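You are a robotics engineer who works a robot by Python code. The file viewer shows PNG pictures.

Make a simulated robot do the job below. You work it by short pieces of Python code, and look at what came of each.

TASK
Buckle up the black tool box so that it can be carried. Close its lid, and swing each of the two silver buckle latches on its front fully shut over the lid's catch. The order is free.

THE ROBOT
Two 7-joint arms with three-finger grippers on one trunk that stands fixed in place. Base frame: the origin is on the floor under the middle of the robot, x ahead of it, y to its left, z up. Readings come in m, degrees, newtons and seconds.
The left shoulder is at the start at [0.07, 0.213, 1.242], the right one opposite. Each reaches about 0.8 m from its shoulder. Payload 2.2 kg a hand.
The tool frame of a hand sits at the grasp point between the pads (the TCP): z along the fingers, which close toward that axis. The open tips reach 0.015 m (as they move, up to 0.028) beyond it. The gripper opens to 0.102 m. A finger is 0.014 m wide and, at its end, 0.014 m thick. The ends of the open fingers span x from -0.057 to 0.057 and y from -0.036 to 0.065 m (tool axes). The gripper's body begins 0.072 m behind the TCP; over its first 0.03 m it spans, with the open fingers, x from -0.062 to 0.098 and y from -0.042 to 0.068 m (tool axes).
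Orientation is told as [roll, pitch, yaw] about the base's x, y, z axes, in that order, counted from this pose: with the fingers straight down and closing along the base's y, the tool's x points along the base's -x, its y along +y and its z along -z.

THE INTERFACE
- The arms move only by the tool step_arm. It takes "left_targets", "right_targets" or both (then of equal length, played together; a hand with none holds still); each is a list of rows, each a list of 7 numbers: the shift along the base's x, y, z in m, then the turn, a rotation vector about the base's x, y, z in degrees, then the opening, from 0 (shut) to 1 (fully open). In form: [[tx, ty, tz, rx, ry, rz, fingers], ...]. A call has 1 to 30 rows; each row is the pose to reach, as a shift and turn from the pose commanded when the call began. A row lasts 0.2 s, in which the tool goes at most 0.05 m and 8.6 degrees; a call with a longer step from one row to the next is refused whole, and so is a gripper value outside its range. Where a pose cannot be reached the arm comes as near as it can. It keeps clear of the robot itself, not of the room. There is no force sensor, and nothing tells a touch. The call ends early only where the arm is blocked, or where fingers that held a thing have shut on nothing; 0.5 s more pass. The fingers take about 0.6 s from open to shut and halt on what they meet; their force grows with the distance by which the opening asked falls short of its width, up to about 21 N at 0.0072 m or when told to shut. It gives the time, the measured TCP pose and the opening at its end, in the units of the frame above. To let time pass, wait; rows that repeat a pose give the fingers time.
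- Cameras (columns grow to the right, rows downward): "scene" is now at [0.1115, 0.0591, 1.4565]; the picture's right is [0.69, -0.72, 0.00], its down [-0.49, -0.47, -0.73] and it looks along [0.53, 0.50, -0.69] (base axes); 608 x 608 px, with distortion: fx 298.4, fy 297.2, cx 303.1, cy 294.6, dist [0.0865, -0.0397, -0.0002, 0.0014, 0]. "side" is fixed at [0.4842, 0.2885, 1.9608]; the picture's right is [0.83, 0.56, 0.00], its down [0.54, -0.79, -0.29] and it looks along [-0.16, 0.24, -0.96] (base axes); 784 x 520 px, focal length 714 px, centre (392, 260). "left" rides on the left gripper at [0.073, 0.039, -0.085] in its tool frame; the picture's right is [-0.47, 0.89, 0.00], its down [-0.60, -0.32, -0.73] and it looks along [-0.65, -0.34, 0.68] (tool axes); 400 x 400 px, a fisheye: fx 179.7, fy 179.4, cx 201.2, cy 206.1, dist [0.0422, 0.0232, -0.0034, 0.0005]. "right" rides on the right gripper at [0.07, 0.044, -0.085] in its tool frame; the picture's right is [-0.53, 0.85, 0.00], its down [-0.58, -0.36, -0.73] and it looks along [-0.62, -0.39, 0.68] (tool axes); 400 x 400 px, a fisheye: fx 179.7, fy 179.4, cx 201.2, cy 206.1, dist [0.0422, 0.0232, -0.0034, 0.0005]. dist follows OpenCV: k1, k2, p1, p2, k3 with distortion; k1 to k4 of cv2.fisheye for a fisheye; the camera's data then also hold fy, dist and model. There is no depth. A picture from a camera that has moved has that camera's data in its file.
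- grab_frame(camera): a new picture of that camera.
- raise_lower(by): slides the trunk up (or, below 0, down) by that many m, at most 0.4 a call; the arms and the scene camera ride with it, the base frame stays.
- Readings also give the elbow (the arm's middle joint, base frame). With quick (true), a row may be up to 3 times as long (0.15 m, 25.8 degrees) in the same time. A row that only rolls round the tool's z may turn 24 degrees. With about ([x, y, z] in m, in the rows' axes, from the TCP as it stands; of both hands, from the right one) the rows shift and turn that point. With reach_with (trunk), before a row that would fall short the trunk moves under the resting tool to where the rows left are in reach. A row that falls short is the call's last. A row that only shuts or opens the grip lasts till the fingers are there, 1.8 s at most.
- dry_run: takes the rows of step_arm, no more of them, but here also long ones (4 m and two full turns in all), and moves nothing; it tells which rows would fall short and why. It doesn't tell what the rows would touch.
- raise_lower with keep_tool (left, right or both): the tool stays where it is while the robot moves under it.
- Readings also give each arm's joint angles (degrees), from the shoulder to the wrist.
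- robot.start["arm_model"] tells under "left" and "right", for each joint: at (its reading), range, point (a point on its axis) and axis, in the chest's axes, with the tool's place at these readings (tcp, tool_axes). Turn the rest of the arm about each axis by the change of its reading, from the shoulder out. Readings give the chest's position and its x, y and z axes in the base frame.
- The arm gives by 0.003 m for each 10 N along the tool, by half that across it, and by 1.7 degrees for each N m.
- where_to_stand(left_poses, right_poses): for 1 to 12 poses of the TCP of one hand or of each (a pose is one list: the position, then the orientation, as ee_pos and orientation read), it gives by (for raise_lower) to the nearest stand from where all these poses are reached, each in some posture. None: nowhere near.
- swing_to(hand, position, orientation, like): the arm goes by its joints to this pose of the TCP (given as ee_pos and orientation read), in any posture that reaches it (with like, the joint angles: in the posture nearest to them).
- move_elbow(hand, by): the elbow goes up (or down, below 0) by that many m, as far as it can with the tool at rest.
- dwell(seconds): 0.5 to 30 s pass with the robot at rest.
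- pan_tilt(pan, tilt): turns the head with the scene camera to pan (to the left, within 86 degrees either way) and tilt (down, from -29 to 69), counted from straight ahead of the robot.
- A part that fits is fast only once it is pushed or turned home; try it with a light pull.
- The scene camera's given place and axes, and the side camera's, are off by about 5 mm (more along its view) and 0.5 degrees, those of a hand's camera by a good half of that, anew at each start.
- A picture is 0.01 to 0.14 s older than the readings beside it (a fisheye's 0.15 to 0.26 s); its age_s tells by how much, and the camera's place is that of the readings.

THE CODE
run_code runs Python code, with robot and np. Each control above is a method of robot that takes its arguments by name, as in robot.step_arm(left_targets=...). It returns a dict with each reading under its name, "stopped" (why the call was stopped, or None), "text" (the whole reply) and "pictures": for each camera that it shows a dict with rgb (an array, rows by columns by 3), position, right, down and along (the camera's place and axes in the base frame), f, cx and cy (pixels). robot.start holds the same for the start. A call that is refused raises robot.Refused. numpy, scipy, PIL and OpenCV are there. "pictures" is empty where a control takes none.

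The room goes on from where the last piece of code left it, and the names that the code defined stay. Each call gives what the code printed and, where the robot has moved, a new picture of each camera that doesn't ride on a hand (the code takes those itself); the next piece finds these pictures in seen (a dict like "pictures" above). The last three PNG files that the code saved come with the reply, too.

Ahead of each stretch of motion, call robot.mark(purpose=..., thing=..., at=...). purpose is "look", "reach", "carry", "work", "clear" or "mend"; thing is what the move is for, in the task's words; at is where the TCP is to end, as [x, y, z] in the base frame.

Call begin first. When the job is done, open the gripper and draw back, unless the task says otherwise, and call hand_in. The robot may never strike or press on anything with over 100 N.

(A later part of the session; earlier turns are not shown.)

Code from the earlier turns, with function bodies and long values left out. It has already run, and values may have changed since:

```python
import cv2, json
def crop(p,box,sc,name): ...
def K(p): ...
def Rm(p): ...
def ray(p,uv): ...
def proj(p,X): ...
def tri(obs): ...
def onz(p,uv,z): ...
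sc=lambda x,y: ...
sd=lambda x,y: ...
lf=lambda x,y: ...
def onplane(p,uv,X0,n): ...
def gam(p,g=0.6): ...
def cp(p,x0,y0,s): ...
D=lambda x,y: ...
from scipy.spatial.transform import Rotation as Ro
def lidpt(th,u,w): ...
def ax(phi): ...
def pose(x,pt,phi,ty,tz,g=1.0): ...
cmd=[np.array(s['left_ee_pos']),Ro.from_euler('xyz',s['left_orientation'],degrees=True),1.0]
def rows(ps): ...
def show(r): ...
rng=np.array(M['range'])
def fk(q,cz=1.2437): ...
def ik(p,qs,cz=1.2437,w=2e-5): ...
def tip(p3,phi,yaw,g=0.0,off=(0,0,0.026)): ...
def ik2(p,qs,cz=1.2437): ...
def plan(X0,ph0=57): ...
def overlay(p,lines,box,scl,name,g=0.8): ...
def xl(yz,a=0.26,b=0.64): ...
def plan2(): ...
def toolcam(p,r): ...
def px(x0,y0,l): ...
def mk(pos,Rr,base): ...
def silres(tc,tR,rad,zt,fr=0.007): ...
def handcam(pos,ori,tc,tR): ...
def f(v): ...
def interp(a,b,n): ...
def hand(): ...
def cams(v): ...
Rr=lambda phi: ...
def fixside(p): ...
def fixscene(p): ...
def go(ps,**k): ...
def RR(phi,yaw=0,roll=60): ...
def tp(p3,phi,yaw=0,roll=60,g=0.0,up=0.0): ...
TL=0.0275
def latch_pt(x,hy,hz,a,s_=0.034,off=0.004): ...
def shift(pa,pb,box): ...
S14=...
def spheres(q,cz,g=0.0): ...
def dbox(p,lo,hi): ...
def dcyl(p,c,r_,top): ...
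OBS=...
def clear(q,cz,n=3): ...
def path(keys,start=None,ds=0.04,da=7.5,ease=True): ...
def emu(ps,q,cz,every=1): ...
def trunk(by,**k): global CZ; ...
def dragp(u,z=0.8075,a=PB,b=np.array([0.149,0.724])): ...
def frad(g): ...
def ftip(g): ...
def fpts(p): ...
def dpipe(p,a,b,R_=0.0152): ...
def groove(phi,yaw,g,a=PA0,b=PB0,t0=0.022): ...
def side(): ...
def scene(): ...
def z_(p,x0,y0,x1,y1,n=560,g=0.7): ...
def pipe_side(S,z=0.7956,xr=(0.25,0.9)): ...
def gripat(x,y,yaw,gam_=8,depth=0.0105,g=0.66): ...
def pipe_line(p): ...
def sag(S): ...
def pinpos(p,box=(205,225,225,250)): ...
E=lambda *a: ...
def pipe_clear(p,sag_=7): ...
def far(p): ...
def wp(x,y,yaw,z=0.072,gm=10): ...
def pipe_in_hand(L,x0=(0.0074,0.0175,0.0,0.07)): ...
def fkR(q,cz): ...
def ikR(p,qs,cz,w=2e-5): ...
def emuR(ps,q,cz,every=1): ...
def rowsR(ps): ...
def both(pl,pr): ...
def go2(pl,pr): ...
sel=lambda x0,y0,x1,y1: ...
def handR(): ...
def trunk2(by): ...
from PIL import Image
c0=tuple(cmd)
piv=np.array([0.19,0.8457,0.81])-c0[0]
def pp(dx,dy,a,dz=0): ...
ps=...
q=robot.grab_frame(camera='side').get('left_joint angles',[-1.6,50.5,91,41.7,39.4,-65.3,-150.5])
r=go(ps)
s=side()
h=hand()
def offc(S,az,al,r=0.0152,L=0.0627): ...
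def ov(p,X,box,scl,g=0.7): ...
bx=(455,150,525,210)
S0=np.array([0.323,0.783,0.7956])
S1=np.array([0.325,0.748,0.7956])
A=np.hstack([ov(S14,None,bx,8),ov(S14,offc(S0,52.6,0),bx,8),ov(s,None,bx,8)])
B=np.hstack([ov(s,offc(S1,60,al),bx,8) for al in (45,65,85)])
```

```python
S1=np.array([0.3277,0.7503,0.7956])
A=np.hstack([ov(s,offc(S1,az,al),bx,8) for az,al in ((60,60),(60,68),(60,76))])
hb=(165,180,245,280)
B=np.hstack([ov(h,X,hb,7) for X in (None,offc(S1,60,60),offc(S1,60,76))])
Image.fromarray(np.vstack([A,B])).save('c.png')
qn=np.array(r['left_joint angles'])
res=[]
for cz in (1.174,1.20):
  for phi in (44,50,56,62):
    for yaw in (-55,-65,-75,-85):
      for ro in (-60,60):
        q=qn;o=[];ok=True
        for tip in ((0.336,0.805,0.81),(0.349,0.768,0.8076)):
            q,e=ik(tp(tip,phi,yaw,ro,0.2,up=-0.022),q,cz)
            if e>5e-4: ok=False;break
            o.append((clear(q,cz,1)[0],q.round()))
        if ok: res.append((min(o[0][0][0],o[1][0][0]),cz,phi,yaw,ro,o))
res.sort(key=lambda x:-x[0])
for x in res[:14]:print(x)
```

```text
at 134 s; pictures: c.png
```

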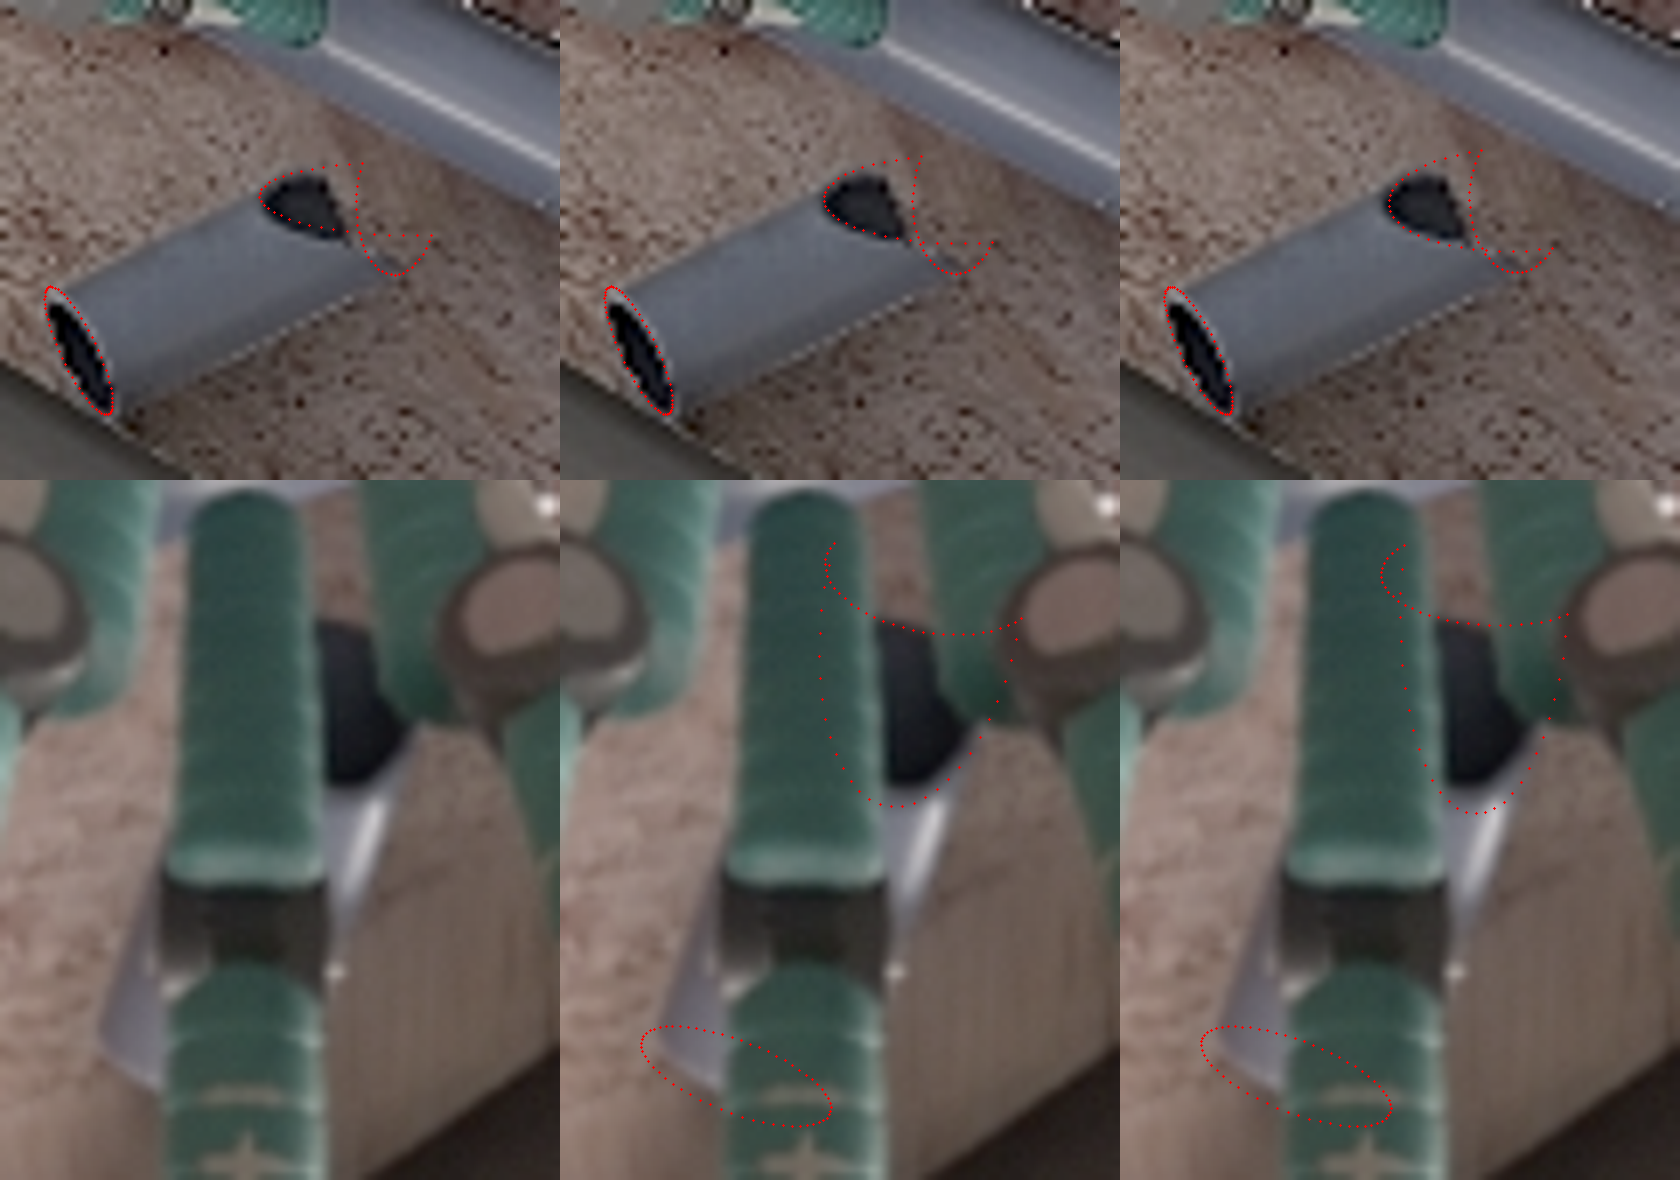

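```python
print(rng)
x,R,pts=fk(qn,CZ);print(pts.round(3),np.linalg.norm(pts[5]-pts[1]),R.T@(pts[5]-x))
for phi,yaw,ro,up,g in ((48,-69,-60,-0.014,0),(48,-69,-60,-0.022,.2),(44,-65,-60,-0.022,.2),(44,-55,-60,-0.022,.2),(48,-69,60,-0.014,0)):
    for tip in ((0.334,0.797,0.8075),(0.336,0.805,0.81),(0.349,0.768,0.8076)):
        p=tp(tip,phi,yaw,ro,g,up=up);q,e=ik(p,qn,CZ);x,R,pts=fk(q,CZ);print(phi,yaw,ro,up,tip,q.round(),round(e,4),round(np.linalg.norm(pts[5]-pts[1]),4),clear(q,CZ,2))
```

```text
[[ -66.  170.]
 [ -23.  147.]
 [-147.  147.]
 [   2.  144.]
 [-164.  164.]
 [-115.  115.]
 [-172.  172.]]
[[0.071 0.146 1.174]
 [0.071 0.213 1.174]
 [0.091 0.293 1.137]
 [0.131 0.493 1.075]
 [0.154 0.57  1.028]
 [0.187 0.752 0.985]
 [0.22  0.775 0.947]] 0.5829252632981755 [ 0.00011599  0.00001046 -0.21350009]
48 -69 -60 -0.014 (0.334, 0.797, 0.8075) [  33.   67.   74.    3.   23.  -57. -106.] 0.0066 0.5814 [(0.033, 'body', 'box'), (0.038, 'neck', 'box')]
48 -69 -60 -0.014 (0.336, 0.805, 0.81) [  34.   67.   74.    3.   22.  -56. -106.] 0.0012 0.5814 [(0.035, 'body', 'box'), (0.039, 'neck', 'box')]
48 -69 -60 -0.014 (0.349, 0.768, 0.8076) [  36.   66.   72.    3.   21.  -59. -105.] 0.0241 0.5814 [(0.024, 'body', 'box'), (0.024, 'wrist', 'box')]
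48 -69 -60 -0.022 (0.334, 0.797, 0.8075) [  35.   67.   73.    3.   22.  -57. -105.] 0.0054 0.5814 [(0.034, 'body', 'box'), (0.037, 'wrist', 'box')]
48 -69 -60 -0.022 (0.336, 0.805, 0.81) [  36.   67.   73.    3.   21.  -56. -105.] 0.0 0.5814 [(0.036, 'body', 'box'), (0.038, 'wrist', 'box')]
48 -69 -60 -0.022 (0.349, 0.768, 0.8076) [  38.   66.   71.    3.   20.  -59. -104.] 0.0228 0.5814 [(0.024, 'body', 'box'), (0.024, 'wrist', 'box')]
44 -65 -60 -0.022 (0.334, 0.797, 0.8075) [  32.   66.   77.    3.   26.  -55. -106.] 0.0148 0.5814 [(0.035, 'body', 'box'), (0.036, 'wrist', 'box')]
44 -65 -60 -0.022 (0.336, 0.805, 0.81) [  33.   66.   77.    3.   25.  -54. -106.] 0.0095 0.5814 [(0.037, 'body', 'box'), (0.037, 'wrist', 'box')]
44 -65 -60 -0.022 (0.349, 0.768, 0.8076) [  35.   65.   75.    3.   24.  -57. -105.] 0.0326 0.5814 [(0.022, 'wrist', 'box'), (0.025, 'fore', 'box')]
44 -55 -60 -0.022 (0.334, 0.797, 0.8075) [ 35.  65.  74.   3.  23. -49. -96.] 0.0305 0.5814 [(0.025, 'wrist', 'box'), (0.028, 'fore', 'box')]
44 -55 -60 -0.022 (0.336, 0.805, 0.81) [ 36.  66.  74.   3.  22. -49. -95.] 0.0249 0.5814 [(0.025, 'wrist', 'box'), (0.029, 'fore', 'box')]
44 -55 -60 -0.022 (0.349, 0.768, 0.8076) [ 38.  64.  72.   3.  21. -51. -94.] 0.0483 0.5814 [(0.012, 'wrist', 'box'), (0.015, 'fore', 'box')]
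48 -69 60 -0.014 (0.334, 0.797, 0.8075) [ -38.   69.   30.   58.   90.  -34. -171.] 0.0363 0.5346 [(-0.033, 'box2', 'box'), (-0.008, 'neck', 'box')]
48 -69 60 -0.014 (0.336, 0.805, 0.81) [ -35.   70.   29.   57.   90.  -34. -171.] 0.0395 0.5381 [(-0.028, 'box2', 'box'), (-0.004, 'neck', 'box')]
48 -69 60 -0.014 (0.349, 0.768, 0.8076) [ -38.   68.   31.   62.   90.  -34. -171.] 0.0225 0.5265 [(-0.051, 'box2', 'box'), (-0.024, 'neck', 'box')]
at 134 s; pictures: none, as the robot has not moved
```

```python
qs=np.array([13,54,77,32,34,-56,-100.])
res=[]
for cz in (1.174,1.20):
  for phi in (40,46,52,58,64):
    for yaw in (-55,-62,-69,-76,-83):
      for ro in (-60,):
        o=[];ok=True
        for tip in ((0.336,0.805,0.81),(0.349,0.768,0.8076)):
            q,e=ik(tp(tip,phi,yaw,ro,0.2,up=-0.022),qs,cz)
            if e>5e-4: ok=False;break
            o.append((clear(q,cz,1)[0],q.round().astype(int).tolist()))
        if ok: res.append((min(o[0][0][0],o[1][0][0]),cz,phi,yaw,ro,o))
res.sort(key=lambda x:-x[0])
for x in res[:14]:print(x)
print()
res=[]
for cz in (1.174,):
  for phi in (40,46,52,58,64,70):
    for yaw in (-48,-55,-62,-69,-76,-83):
        q,e=ik(tp((0.349,0.768,0.8076),phi,yaw,-60,0.2,up=-0.022),qs,cz)
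        if e<5e-4: res.append((clear(q,cz,2),cz,phi,yaw,q.round().astype(int).tolist()))
res.sort(key=lambda x:-x[0][0][0])
for x in res[:10]:print(x)
```

```text
(-0.003, 1.174, 46, -69, -60, [((0.034, 'body', 'box'), [24, 58, 70, 24, 34, -64, -99]), ((-0.003, 'body', 'box'), [17, 44, 70, 51, 34, -73, -89])])
(-0.006, 1.174, 52, -62, -60, [((0.028, 'fore', 'box'), [26, 55, 64, 31, 26, -65, -84]), ((-0.006, 'body', 'box'), [20, 44, 66, 53, 24, -73, -77])])
(-0.006, 1.174, 58, -55, -60, [((0.03, 'fore', 'box'), [32, 57, 57, 27, 18, -64, -72]), ((-0.006, 'body', 'box'), [24, 45, 61, 51, 16, -74, -66])])
(-0.006, 1.2, 52, -62, -60, [((0.029, 'wrist', 'box'), [30, 59, 64, 17, 25, -57, -90]), ((-0.006, 'body', 'box'), [20, 43, 66, 48, 25, -69, -80])])
(-0.007, 1.174, 40, -69, -60, [((0.031, 'body', 'box'), [20, 54, 76, 30, 39, -65, -103]), ((-0.007, 'body', 'box'), [16, 41, 75, 53, 38, -71, -93])])
(-0.015, 1.174, 46, -62, -60, [((0.023, 'wrist', 'box'), [20, 50, 70, 39, 31, -65, -87]), ((-0.015, 'neck', 'box'), [18, 40, 70, 58, 28, -71, -81])])
(-0.015, 1.174, 52, -55, -60, [((0.018, 'wrist', 'box'), [24, 50, 65, 41, 22, -66, -74]), ((-0.015, 'body', 'box'), [21, 40, 66, 58, 18, -72, -69])])
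(-0.015, 1.2, 46, -62, -60, [((0.023, 'wrist', 'box'), [21, 51, 71, 31, 31, -60, -92]), ((-0.015, 'neck', 'box'), [18, 40, 71, 53, 29, -67, -84])])
(-0.015, 1.2, 52, -55, -60, [((0.018, 'wrist', 'box'), [25, 51, 65, 33, 22, -60, -77]), ((-0.015, 'body', 'box'), [21, 40, 67, 54, 19, -68, -72])])
(-0.019, 1.174, 40, -62, -60, [((0.019, 'body', 'box'), [18, 46, 76, 44, 35, -64, -92]), ((-0.019, 'body', 'box'), [16, 37, 75, 61, 33, -68, -85])])
(-0.019, 1.2, 40, -62, -60, [((0.019, 'body', 'box'), [18, 47, 77, 37, 37, -59, -96]), ((-0.019, 'body', 'box'), [16, 36, 75, 56, 34, -65, -89])])
(-0.028, 1.174, 46, -55, -60, [((0.009, 'wrist', 'box'), [20, 45, 71, 48, 25, -64, -78]), ((-0.028, 'neck', 'box'), [19, 36, 71, 63, 22, -70, -73])])
(-0.028, 1.2, 46, -55, -60, [((0.009, 'wrist', 'box'), [20, 46, 71, 42, 26, -60, -81]), ((-0.028, 'neck', 'box'), [19, 36, 72, 59, 22, -65, -76])])
(-0.03, 1.174, 40, -55, -60, [((0.006, 'neck', 'box'), [18, 41, 75, 53, 29, -62, -82]), ((-0.03, 'body', 'box'), [18, 32, 75, 67, 26, -66, -78])])

([(0.021, 'body', 'box'), (0.028, 'neck', 'box')], 1.174, 52, -83, [33, 61, 63, 15, 29, -71, -108])
([(0.02, 'body', 'box'), (0.027, 'neck', 'box')], 1.174, 46, -83, [25, 58, 69, 23, 36, -73, -110])
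([(0.018, 'body', 'box'), (0.032, 'neck', 'box')], 1.174, 40, -83, [22, 56, 75, 24, 41, -73, -115])
([(0.015, 'body', 'box'), (0.024, 'neck', 'box')], 1.174, 58, -76, [30, 56, 57, 29, 26, -74, -93])
([(0.013, 'body', 'box'), (0.025, 'neck', 'box')], 1.174, 64, -69, [36, 56, 52, 26, 18, -73, -82])
([(0.012, 'body', 'box'), (0.017, 'neck', 'box')], 1.174, 52, -76, [23, 52, 64, 37, 32, -74, -95])
([(0.012, 'body', 'box'), (0.026, 'neck', 'box')], 1.174, 70, -55, [48, 59, 44, 15, 5, -68, -65])
([(0.009, 'body', 'box'), (0.023, 'neck', 'box')], 1.174, 70, -48, [43, 55, 46, 24, 5, -71, -56])
([(0.008, 'body', 'box'), (0.013, 'neck', 'box')], 1.174, 46, -76, [19, 49, 70, 41, 37, -74, -98])
([(0.008, 'body', 'box'), (0.015, 'neck', 'box')], 1.174, 58, -69, [26, 52, 59, 39, 25, -75, -83])
at 134 s; pictures: none, as the robot has not moved
```

```python
RC=0.0152
def un(az): u=np.array([np.cos(np.radians(az)),np.sin(np.radians(az)),0]);return u,np.array([-u[1],u[0],0])
UP=np.array([0,0,1.])
def touch(S,az,t,psi,Rr,g):
    u,n=un(az);N=np.cos(np.radians(psi))*UP+np.sin(np.radians(psi))*n
    F=fpts((np.zeros(3),Rr,g));k=int(np.argmin([X[:,2].min() for X in F]));X=F[k];c=X[(X@N).argmin()]-0.003*N
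    return (S+t*u+RC*N-c,Rr,g),k,N
def rollpath(p,k,S,az,als):
    u,n=un(az);p=(p[0].copy(),p[1],p[2]);S=S.copy();out=[];a=0
    for A in als:
        while a<A:
            ps_=np.radians(dpipe(p,S,S+u)[k,2]);d=np.radians(1)*RC
            p=(p[0]+d*((1+np.cos(ps_))*n-np.sin(ps_)*UP),p[1],p[2]);S=S+d*n;a+=1
        out.append(p);print(A,S.round(4),dpipe(p,S,S+u).round(4).tolist())
    return out
for phi,yaw in ((46,-76),(50,-74),(54,-70),(48,-78),(43,-78)):
    pc,k,N=touch(S1,60,0.040,-36,RR(phi,yaw,-60),0.2)
    u,n=un(60)
    for d in (0*n,0.033*n,0.033*n+0.026*u):
        q,e=ik((pc[0]+d,pc[1],0.2),qs,CZ);print(phi,yaw,q.round(),round(e,4),clear(q,CZ,2))
pc,k,N=touch(S1,60,0.040,-36,RR(46,-75,-60),0.2)
rp=rollpath(pc,k,S1,60,[0,10,24,38,52,62,68])
```

```text
46 -76 [  25.   54.   68.   30.   35.  -70. -102.] 0.0 [(0.018, 'body', 'box'), (0.021, 'fore', 'box')]
46 -76 [  27.   64.   71.   12.   34.  -64. -110.] 0.0011 [(0.034, 'body', 'box'), (0.044, 'neck', 'box')]
46 -76 [  29.   64.   65.   11.   38.  -60. -109.] 0.0186 [(0.036, 'body', 'box'), (0.04, 'neck', 'box')]
50 -74 [ 26.  54.  64.  31.  31. -70. -96.] 0.0 [(0.018, 'body', 'box'), (0.019, 'fore', 'box')]
50 -74 [  30.   63.   67.   14.   30.  -65. -104.] 0.0001 [(0.034, 'body', 'box'), (0.04, 'neck', 'box')]
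50 -74 [  32.   64.   58.   11.   36.  -59. -103.] 0.0179 [(0.037, 'body', 'box'), (0.037, 'wrist', 'box')]
54 -70 [ 28.  53.  60.  33.  27. -70. -88.] 0.0 [(0.015, 'body', 'box'), (0.018, 'fore', 'box')]
54 -70 [ 28.  59.  63.  23.  28. -67. -94.] 0.0 [(0.032, 'body', 'box'), (0.036, 'neck', 'box')]
54 -70 [ 35.  64.  52.  11.  33. -58. -95.] 0.0161 [(0.035, 'wrist', 'box'), (0.036, 'body', 'box')]
48 -78 [  29.   58.   66.   21.   32.  -68. -105.] 0.0 [(0.022, 'body', 'box'), (0.025, 'fore', 'box')]
48 -78 [  28.   64.   65.   11.   37.  -65. -110.] 0.0051 [(0.033, 'body', 'box'), (0.042, 'neck', 'box')]
48 -78 [  30.   64.   61.   11.   38.  -61. -108.] 0.0227 [(0.036, 'body', 'box'), (0.04, 'neck', 'box')]
43 -78 [  24.   55.   71.   26.   37.  -69. -108.] 0.0 [(0.02, 'body', 'box'), (0.024, 'neck', 'box')]
43 -78 [  24.   64.   71.   11.   41.  -65. -115.] 0.0037 [(0.035, 'body', 'box'), (0.047, 'neck', 'box')]
43 -78 [  27.   63.   69.   11.   40.  -61. -113.] 0.0209 [(0.036, 'body', 'box'), (0.042, 'neck', 'box')]
0 [0.3277 0.7503 0.7956] [[0.0168, 0.0625, -23.1742], [-0.0, 0.04, -36.0], [0.0288, 0.0426, -46.4052]]
10 [0.3254 0.7516 0.7956] [[0.0173, 0.0625, -18.9449], [0.0, 0.0391, -29.478], [0.0283, 0.0426, -43.2428]]
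24 [0.3222 0.7535 0.7956] [[0.0178, 0.0625, -13.0589], [0.0, 0.0391, -17.8028], [0.0272, 0.0426, -38.8179]]
38 [0.319  0.7553 0.7956] [[0.018, 0.0625, -7.1739], [0.0001, 0.0391, -6.1447], [0.0257, 0.0426, -34.4768]]
52 [0.3158 0.7572 0.7956] [[0.0178, 0.0616, -2.4122], [0.0001, 0.0383, 3.2751], [0.0238, 0.0426, -30.1708]]
62 [0.3135 0.7585 0.7956] [[0.0175, 0.0616, 1.7971], [0.0001, 0.0376, 8.8959], [0.0223, 0.0416, -27.9809]]
68 [0.3121 0.7593 0.7956] [[0.0173, 0.0616, 4.3352], [0.0001, 0.0376, 13.8772], [0.0213, 0.0416, -26.1861]]
at 134 s; pictures: none, as the robot has not moved
```

```python
hov=(pc[0]+[0,0.002,0.008],pc[1],0.2)
c0=tuple(cmd)
k1=interp(c0,hov,[0.12])[0];k1=(c0[0]+[-0.002,-0.003,0.016],k1[1],0.2)
k2=interp(c0,hov,[0.6])[0];k2=(k2[0]+[-0.004,0.001,0.016],k2[1],0.2)
ps=path([k1,k2,hov])
for p in ps:
    q,e=ik(p,np.array([24,56,72,28,34,-60,-125.]),CZ);print(p[0].round(3),q.round(),round(e,4),clear(q,CZ,2),dpipe(p,(0.299,0.845,0.7956),(0.816,0.877,0.7956))[:,0].min().round(4),dpipe(p,S1,S1+un(60)[0])[:,0].min().round(4))
print(robot.dry_run(left_targets=rows(ps))['text'][:600])
```

```text
[0.311 0.838 0.849] [  22.   59.   68.   24.   34.  -55. -144.] 0.0 [(0.045, 'wrist', 'box'), (0.046, 'fore', 'box')] 0.0092 0.0283
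[0.313 0.832 0.855] [  22.   58.   69.   26.   33.  -59. -136.] 0.0 [(0.049, 'body', 'box'), (0.05, 'fore', 'box')] 0.0132 0.0298
[0.321 0.821 0.859] [  22.   57.   69.   30.   32.  -63. -127.] 0.0 [(0.042, 'body', 'box'), (0.046, 'neck', 'box')] 0.0175 0.0271
[0.33 0.81 0.86] [  23.   55.   69.   33.   31.  -67. -120.] 0.0 [(0.035, 'body', 'box'), (0.04, 'neck', 'box')] 0.0248 0.0263
[0.338 0.8   0.86 ] [  24.   54.   70.   34.   30.  -69. -113.] 0.0 [(0.03, 'body', 'box'), (0.034, 'neck', 'box')] 0.0327 0.0191
[0.346 0.79  0.857] [  25.   53.   70.   34.   30.  -71. -107.] 0.0 [(0.025, 'body', 'box'), (0.029, 'neck', 'box')] 0.0407 0.0116
[0.352 0.783 0.853] [  26.   53.   71.   34.   30.  -71. -103.] 0.0 [(0.021, 'body', 'box'), (0.024, 'neck', 'box')] 0.0439 0.0073
[0.355 0.779 0.85 ] [  27.   53.   71.   33.   30.  -72. -101.] 0.0 [(0.019, 'body', 'box'), (0.022, 'neck', 'box')] 0.0446 0.0065
every row is in reach
at 134 s; pictures: scene, side
```

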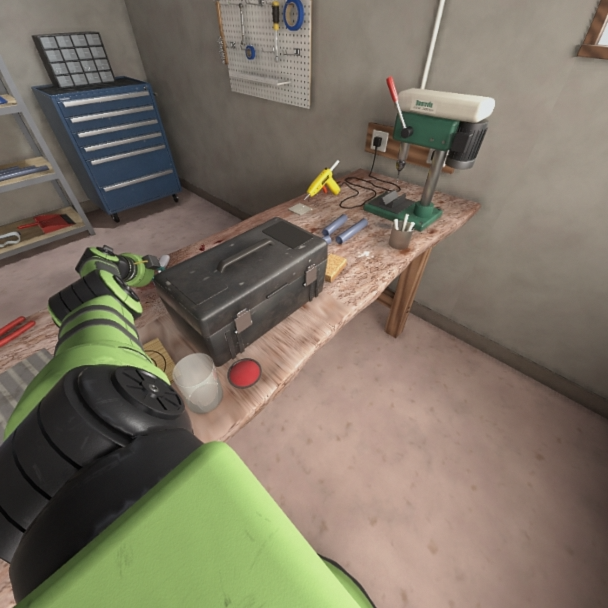

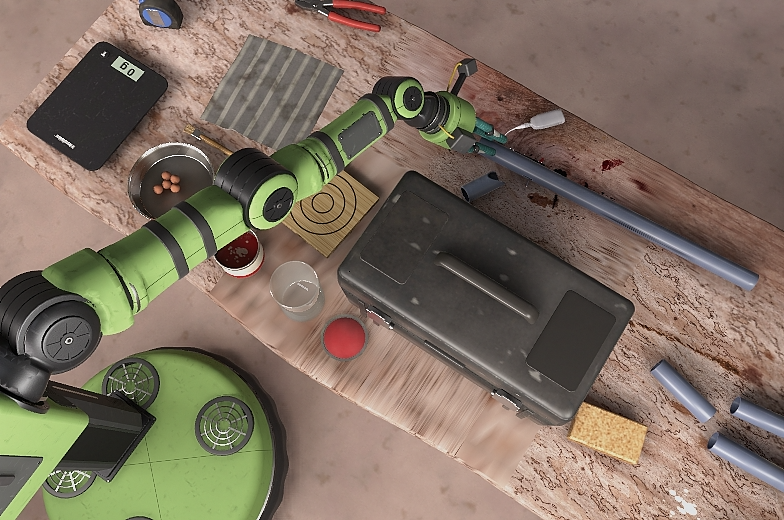

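```python
robot.mark(purpose='mend',thing='short grey pipe offcut, roll it back',at=[float(v) for v in pc[0]])
r=go([(c0[0]+[-0.0015,0,0.007],c0[1],0.2)]+ps)
s=side();h=hand()
print(pipe_side(s,xr=(0.33,0.9)),clear(np.array(r['left_joint angles']),CZ))
crop(s,(350,60,600,260),5,'c.png')
X=np.r_[offc(S1,60,69),fpts(tuple(cmd))[1][24::25]]
Image.fromarray(np.hstack([ov(h,None,(100,80,300,280),4),ov(h,X,(100,80,300,280),4)])).save('h.png')
```

```text
{'stopped': None, 't': 136.7, 'left_ee_pos': [0.3546, 0.7798, 0.85], 'left_orientation': [25.9, -37.3, -24.1], 'left_grip_width': 0.0187, 'left_joint angles': [28.0, 52.5, 73.6, 32.6, 27.1, -71.9, -102.0], 'left_elbow': [0.1552, 0.4677, 1.0332], 'chest position': [-0.0003, 0.0004, 1.1742]}
err [-0.0006  0.0007 -0.0002] [-0.  -0.3 -0.3]
(array([0.06394242, 0.82624825]), array([0.4109893 , 0.81555897])) [(0.018, 'body', 'box'), (0.021, 'neck', 'box'), (0.023, 'fore', 'box')]
at 137 s; pictures: scene, side, c.png, h.png
```

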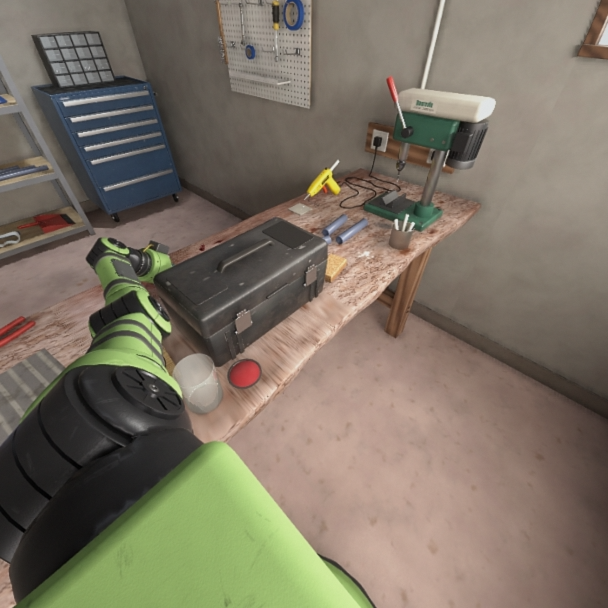

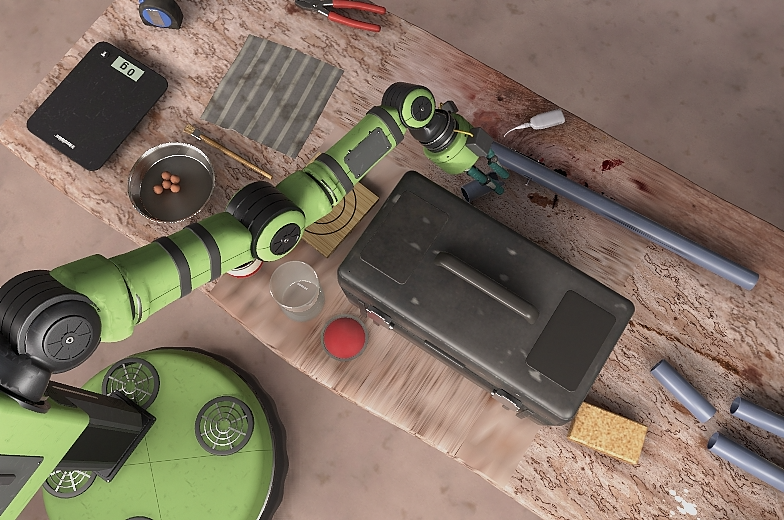

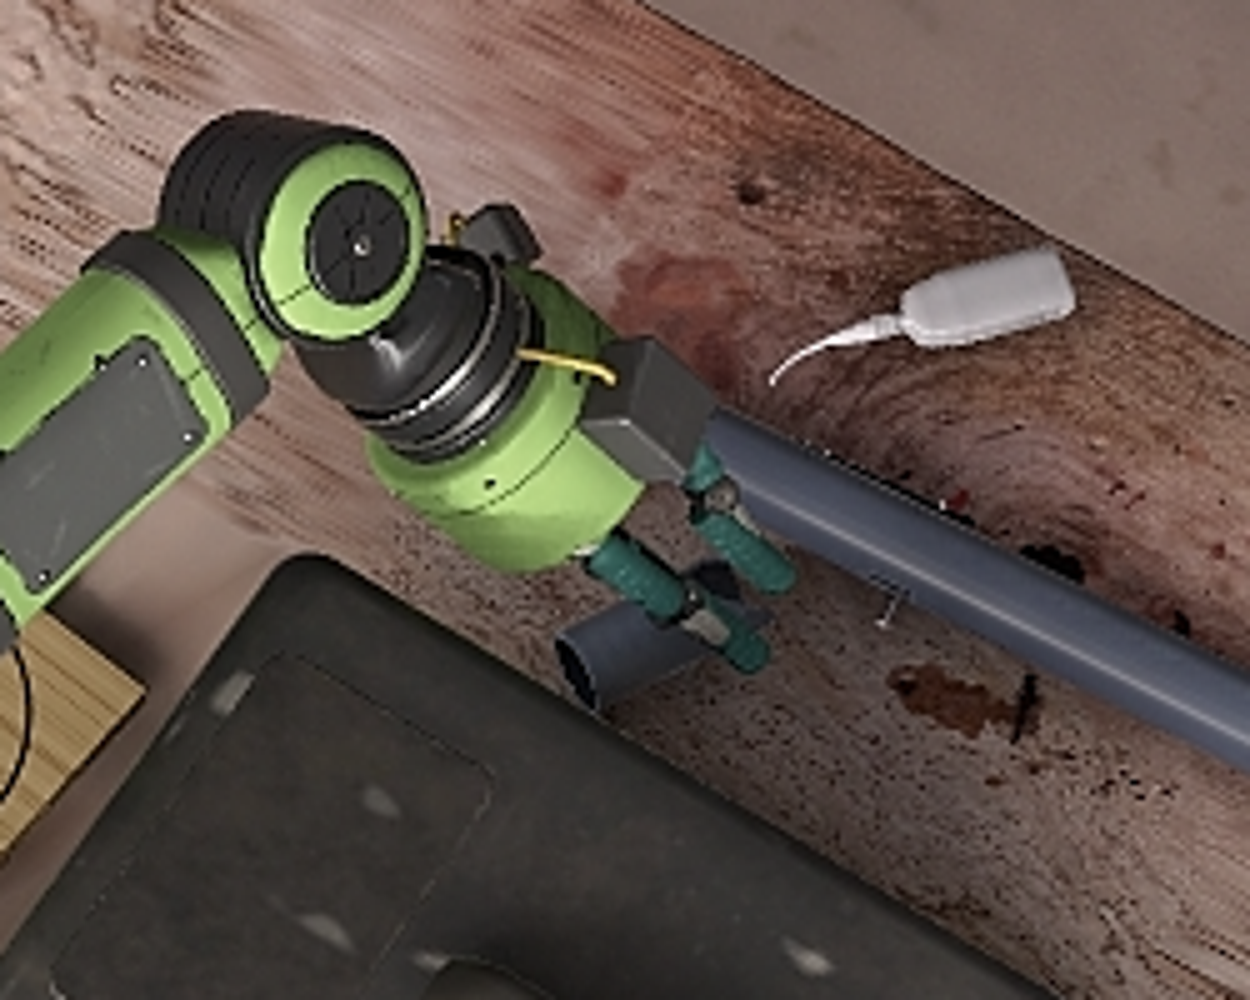

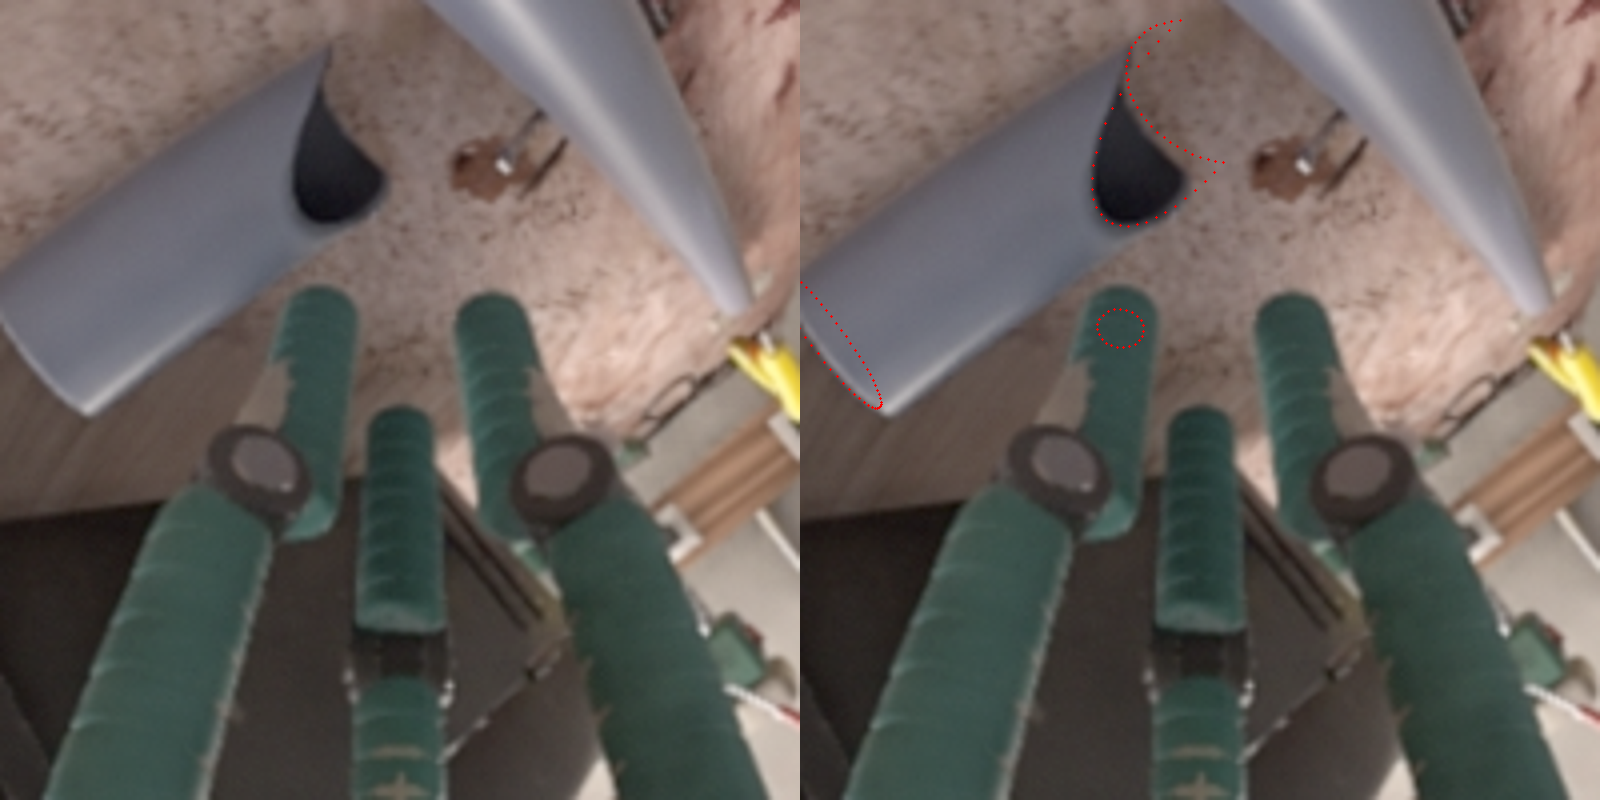

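```python
D=np.array([0.0002,-0.0003,-0.0007])
ps=[(p[0]+D,p[1],p[2]) for p in rp]
r=go([interp(tuple(cmd),ps[0],[0.7])[0]]+ps[:4])
h=hand()
def view(*mods,box=(100,80,300,280)):
    Image.fromarray(np.hstack([ov(h,None,box,3)]+[ov(h,offc(np.array([m[0],m[1],0.7956]),m[2],m[3]),box,3) for m in mods])).save('h.png')
view((0.319,0.7553,60,31))
s=side();crop(s,(400,110,560,230),7,'c.png')
```

```text
{'stopped': None, 't': 138.2, 'left_ee_pos': [0.3405, 0.7863, 0.8441], 'left_orientation': [26.0, -37.3, -24.3], 'left_grip_width': 0.0187, 'left_joint angles': [26.4, 55.7, 75.4, 27.1, 28.6, -70.3, -105.1], 'left_elbow': [0.145, 0.4783, 1.0487], 'chest position': [0.0001, 0.0003, 1.1738]}
err [ 0.0018 -0.0001 -0.0011] [ 0.  -0.4 -0.4]
at 138 s; pictures: scene, side, h.png, c.png
```

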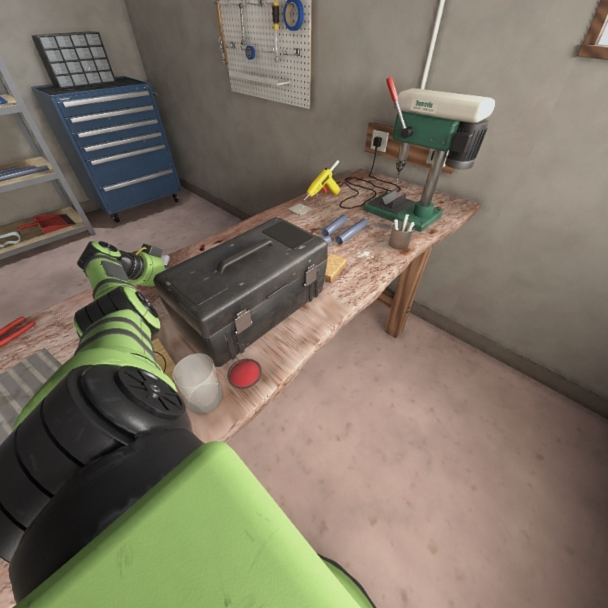

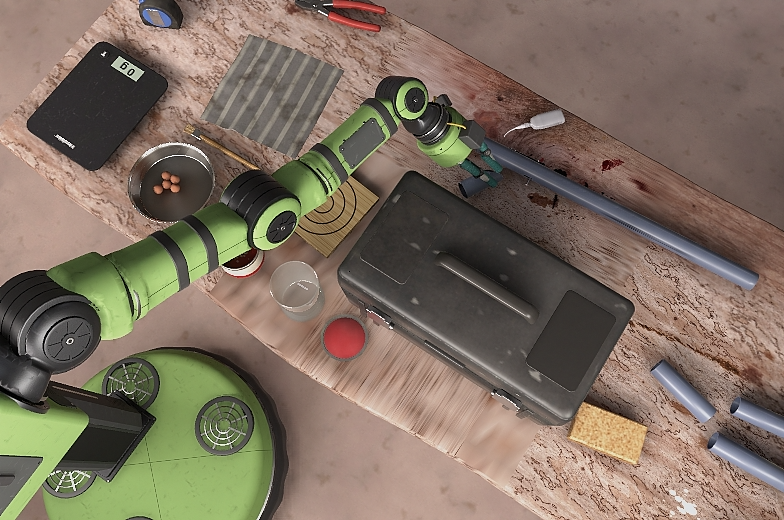

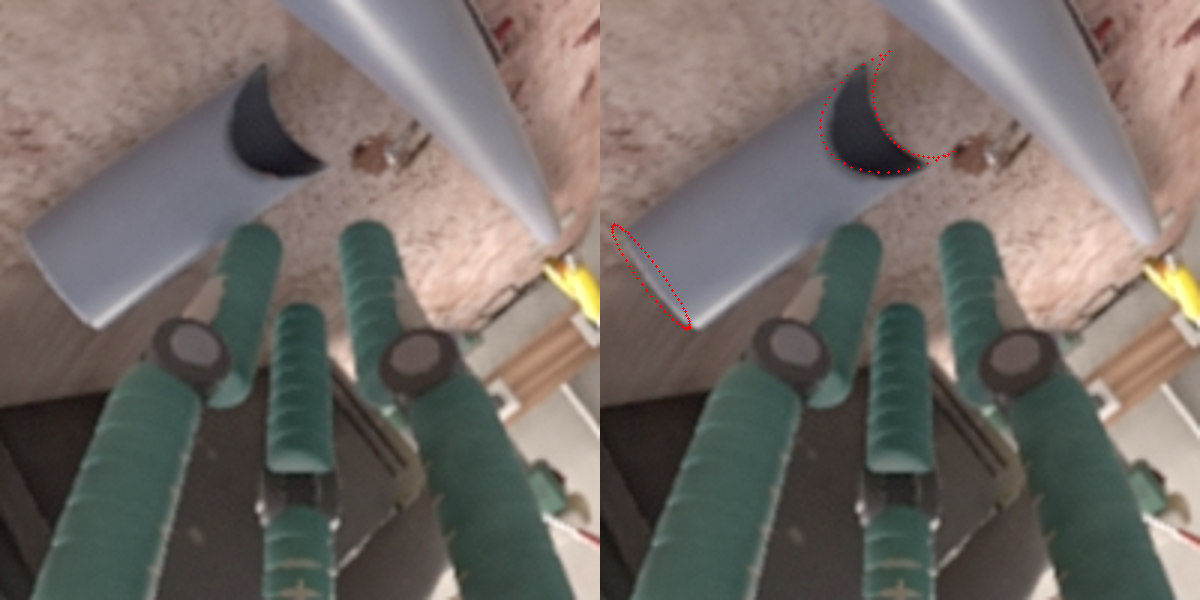

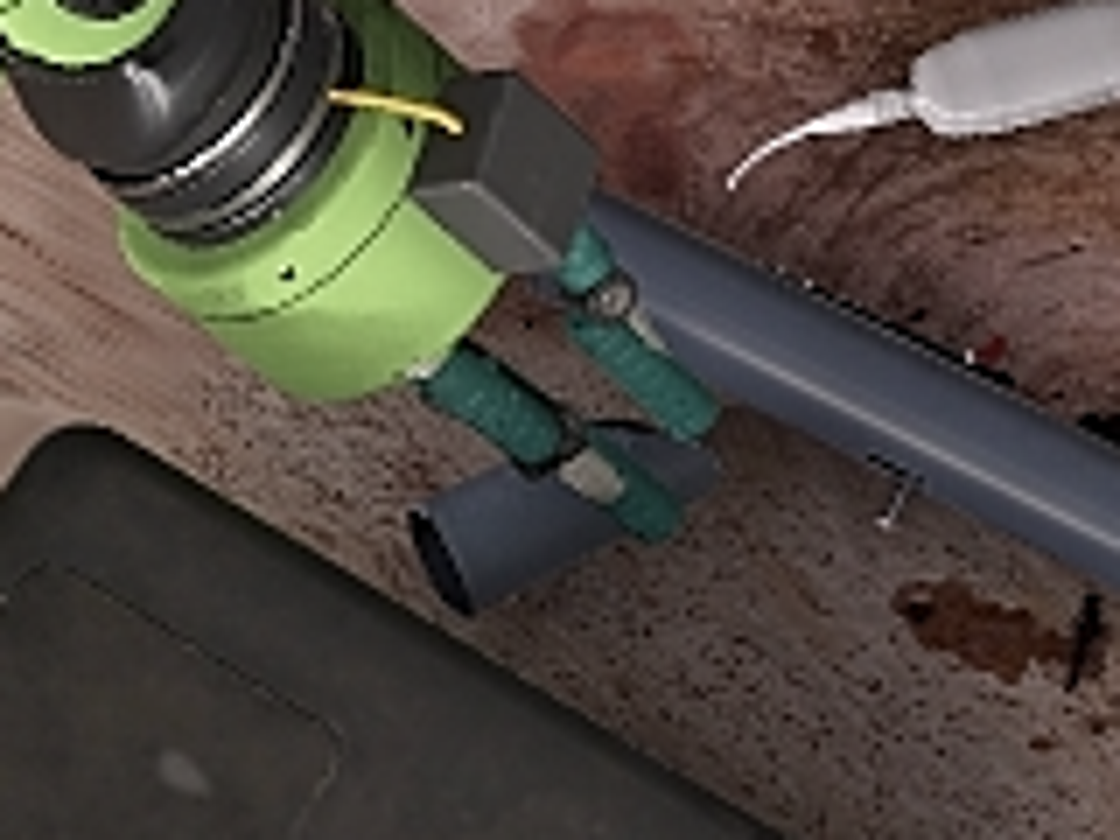

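```python
def tipc(p):
    X=fpts(p)[1];return X[X[:,2].argmin()]-0.003*UP
def reor(p,phi,yaw):
    p2=(p[0],RR(phi,yaw,-60),p[2]);return (p[0]+tipc(p)-tipc(p2),p2[1],p[2])
u,n=un(60)
ps=[reor((p[0]+D+[0,0,-0.0005]+n*e,p[1],p[2]),46,y) for p,y,e in zip(rp[4:],(-73.5,-72,-71),(0.0005,0.001,0.001))]
emu(ps,r['left_joint angles'],CZ)
r=go(ps)
h=hand();view((0.3125,0.759,60,2),(0.314,0.758,60,12))
s=side();crop(s,(400,110,560,230),7,'c.png');print(tipc(tuple(cmd)))
```

```text
0 [0.332 0.79  0.845] [  25.   55.   76.   29.   28.  -70. -103.] 0.0 [0.14 0.48 1.04] [(0.028, 'body', 'box'), (0.035, 'neck', 'box')]
1 [0.327 0.793 0.845] [  24.   54.   77.   31.   28.  -70. -102.] 0.0 [0.14 0.47 1.04] [(0.029, 'body', 'box'), (0.037, 'neck', 'box')]
2 [0.324 0.795 0.844] [  24.   54.   78.   32.   28.  -70. -101.] 0.0 [0.14 0.47 1.03] [(0.029, 'body', 'box'), (0.037, 'neck', 'box')]
{'stopped': None, 't': 139.2, 'left_ee_pos': [0.3237, 0.7946, 0.846], 'left_orientation': [26.1, -37.4, -20.2], 'left_grip_width': 0.0186, 'left_joint angles': [23.6, 54.0, 77.5, 31.6, 28.3, -70.3, -101.6], 'left_elbow': [0.1374, 0.4769, 1.0368], 'chest position': [-0.0001, 0.0003, 1.1739]}
err [-0.0004 -0.0001  0.0017] [ 0.1 -0.5 -0.3]
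[0.32599782 0.79526818 0.80905747]
at 139 s; pictures: scene, side, h.png, c.png
```

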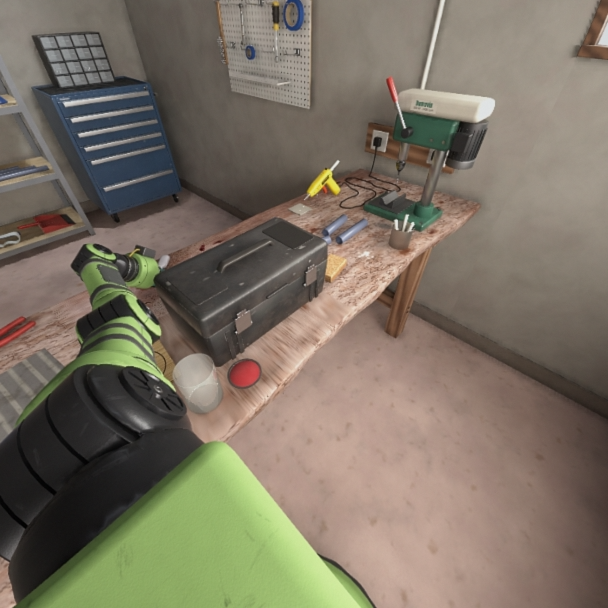

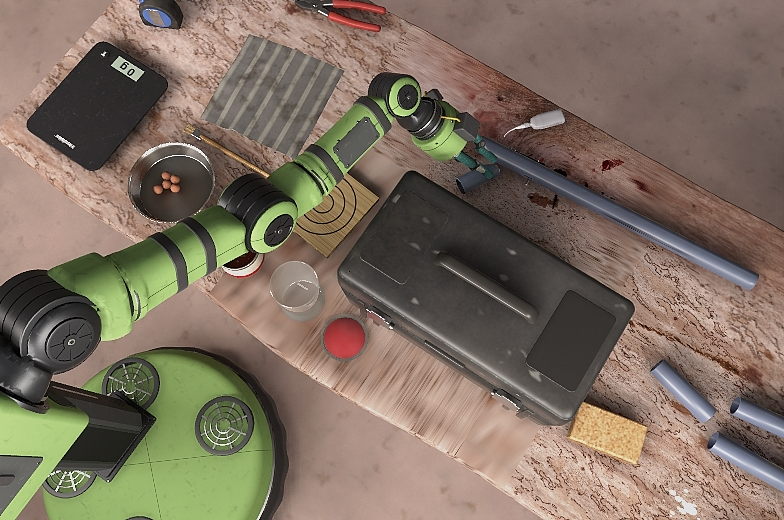

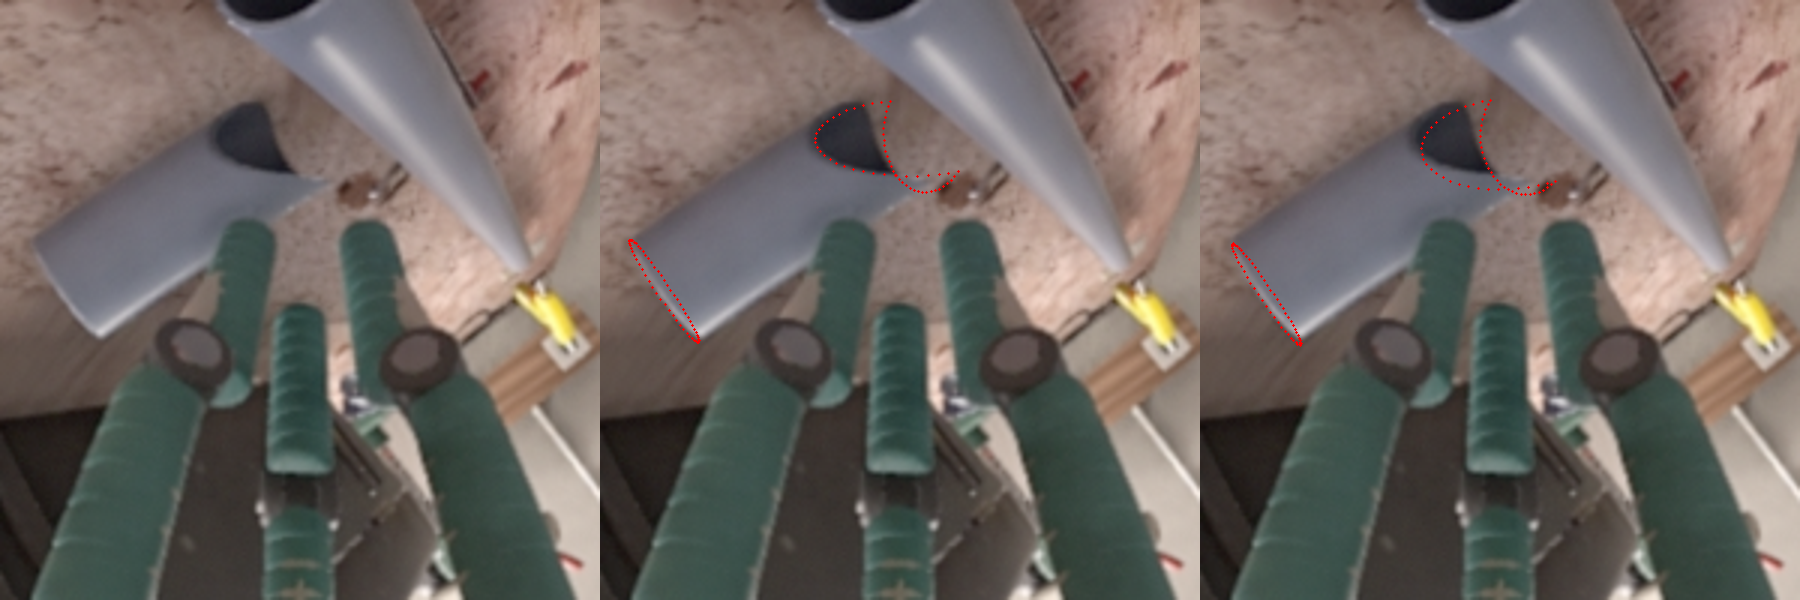

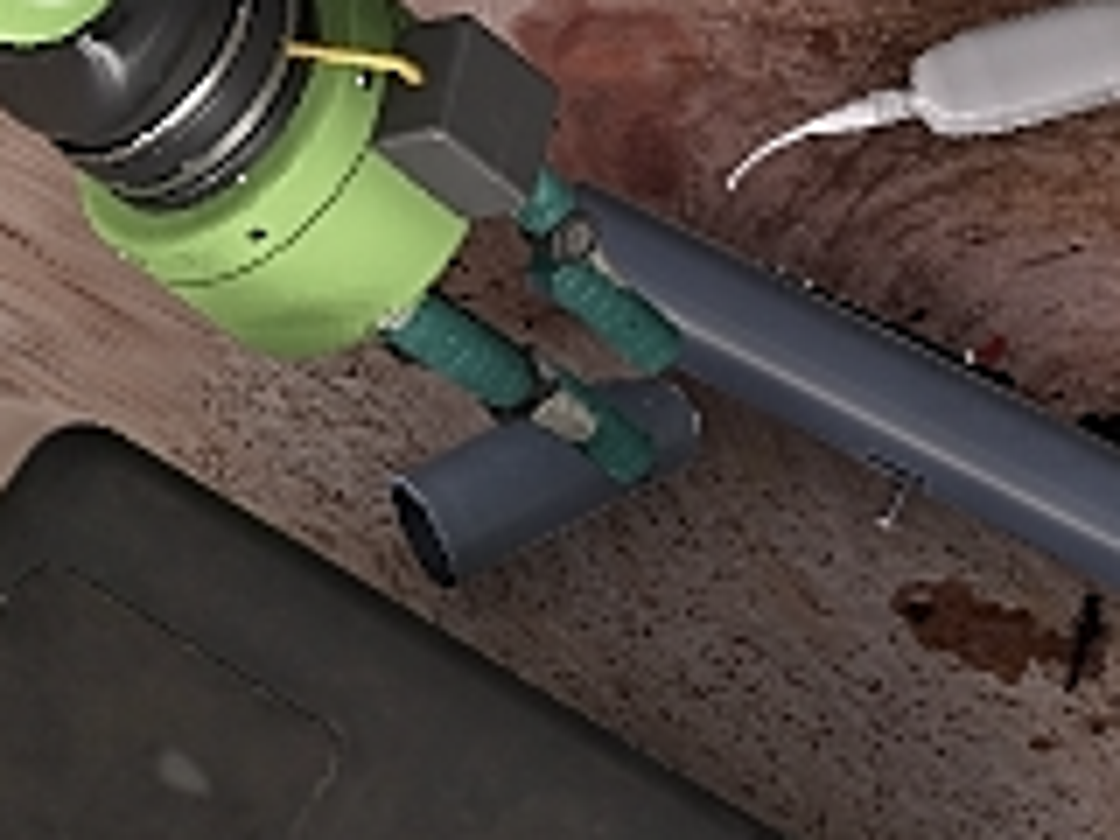

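```python
c0=tuple(cmd);d=un(52)[0]
ps=[reor((c0[0]+d*0.0245*f+[0,0,0.0003*f],c0[1],0.2),46,-71+4*f) for f in (0.2,0.5,0.8,1.0)]
emu(ps,r['left_joint angles'],CZ)
robot.mark(purpose='mend',thing='short grey pipe offcut, slide it back against the long pipe',at=[float(v) for v in ps[-1][0]])
r=go(ps)
h=hand();S2=np.array([0.3125,0.7595,0])+d*0.0245;view((S2[0],S2[1],60,0),(S2[0]-0.002,S2[1],57,-8))
s=side();Image.fromarray(np.hstack([ov(p,None,(440,110,560,220),7) for p in (s,S14)])).save('c.png');print(pipe_side(s,xr=(0.33,0.9)))
```

```text
0 [0.327 0.799 0.844] [  25.   55.   77.   29.   28.  -68. -101.] 0.0 [0.14 0.48 1.04] [(0.031, 'body', 'box'), (0.038, 'neck', 'box')]
1 [0.332 0.804 0.844] [  27.   58.   75.   23.   27.  -65. -101.] 0.0 [0.14 0.48 1.05] [(0.035, 'body', 'box'), (0.038, 'fore', 'box')]
2 [0.336 0.81  0.845] [  32.   63.   73.   12.   26.  -58. -103.] 0.0005 [0.14 0.49 1.08] [(0.037, 'wrist', 'box'), (0.038, 'body', 'box')]
3 [0.339 0.814 0.845] [  32.   63.   72.   11.   26.  -57. -102.] 0.0025 [0.14 0.49 1.08] [(0.034, 'wrist', 'box'), (0.035, 'fore', 'box')]
{'stopped': None, 't': 141.8, 'left_ee_pos': [0.338, 0.8107, 0.8452], 'left_orientation': [26.0, -37.2, -15.9], 'left_grip_width': 0.0186, 'left_joint angles': [25.5, 66.1, 27.4, 9.9, 75.6, -53.2, -99.3], 'left_elbow': [0.1385, 0.4929, 1.0854], 'chest position': [0.0003, -0.0002, 1.173]}
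err [-0.0013 -0.0032  0.0006] [ 0.1 -0.3 -0. ]
(array([0.06383171, 0.82626767]), array([0.41098882, 0.81555945]))
at 142 s; pictures: scene, side, h.png, c.png
```

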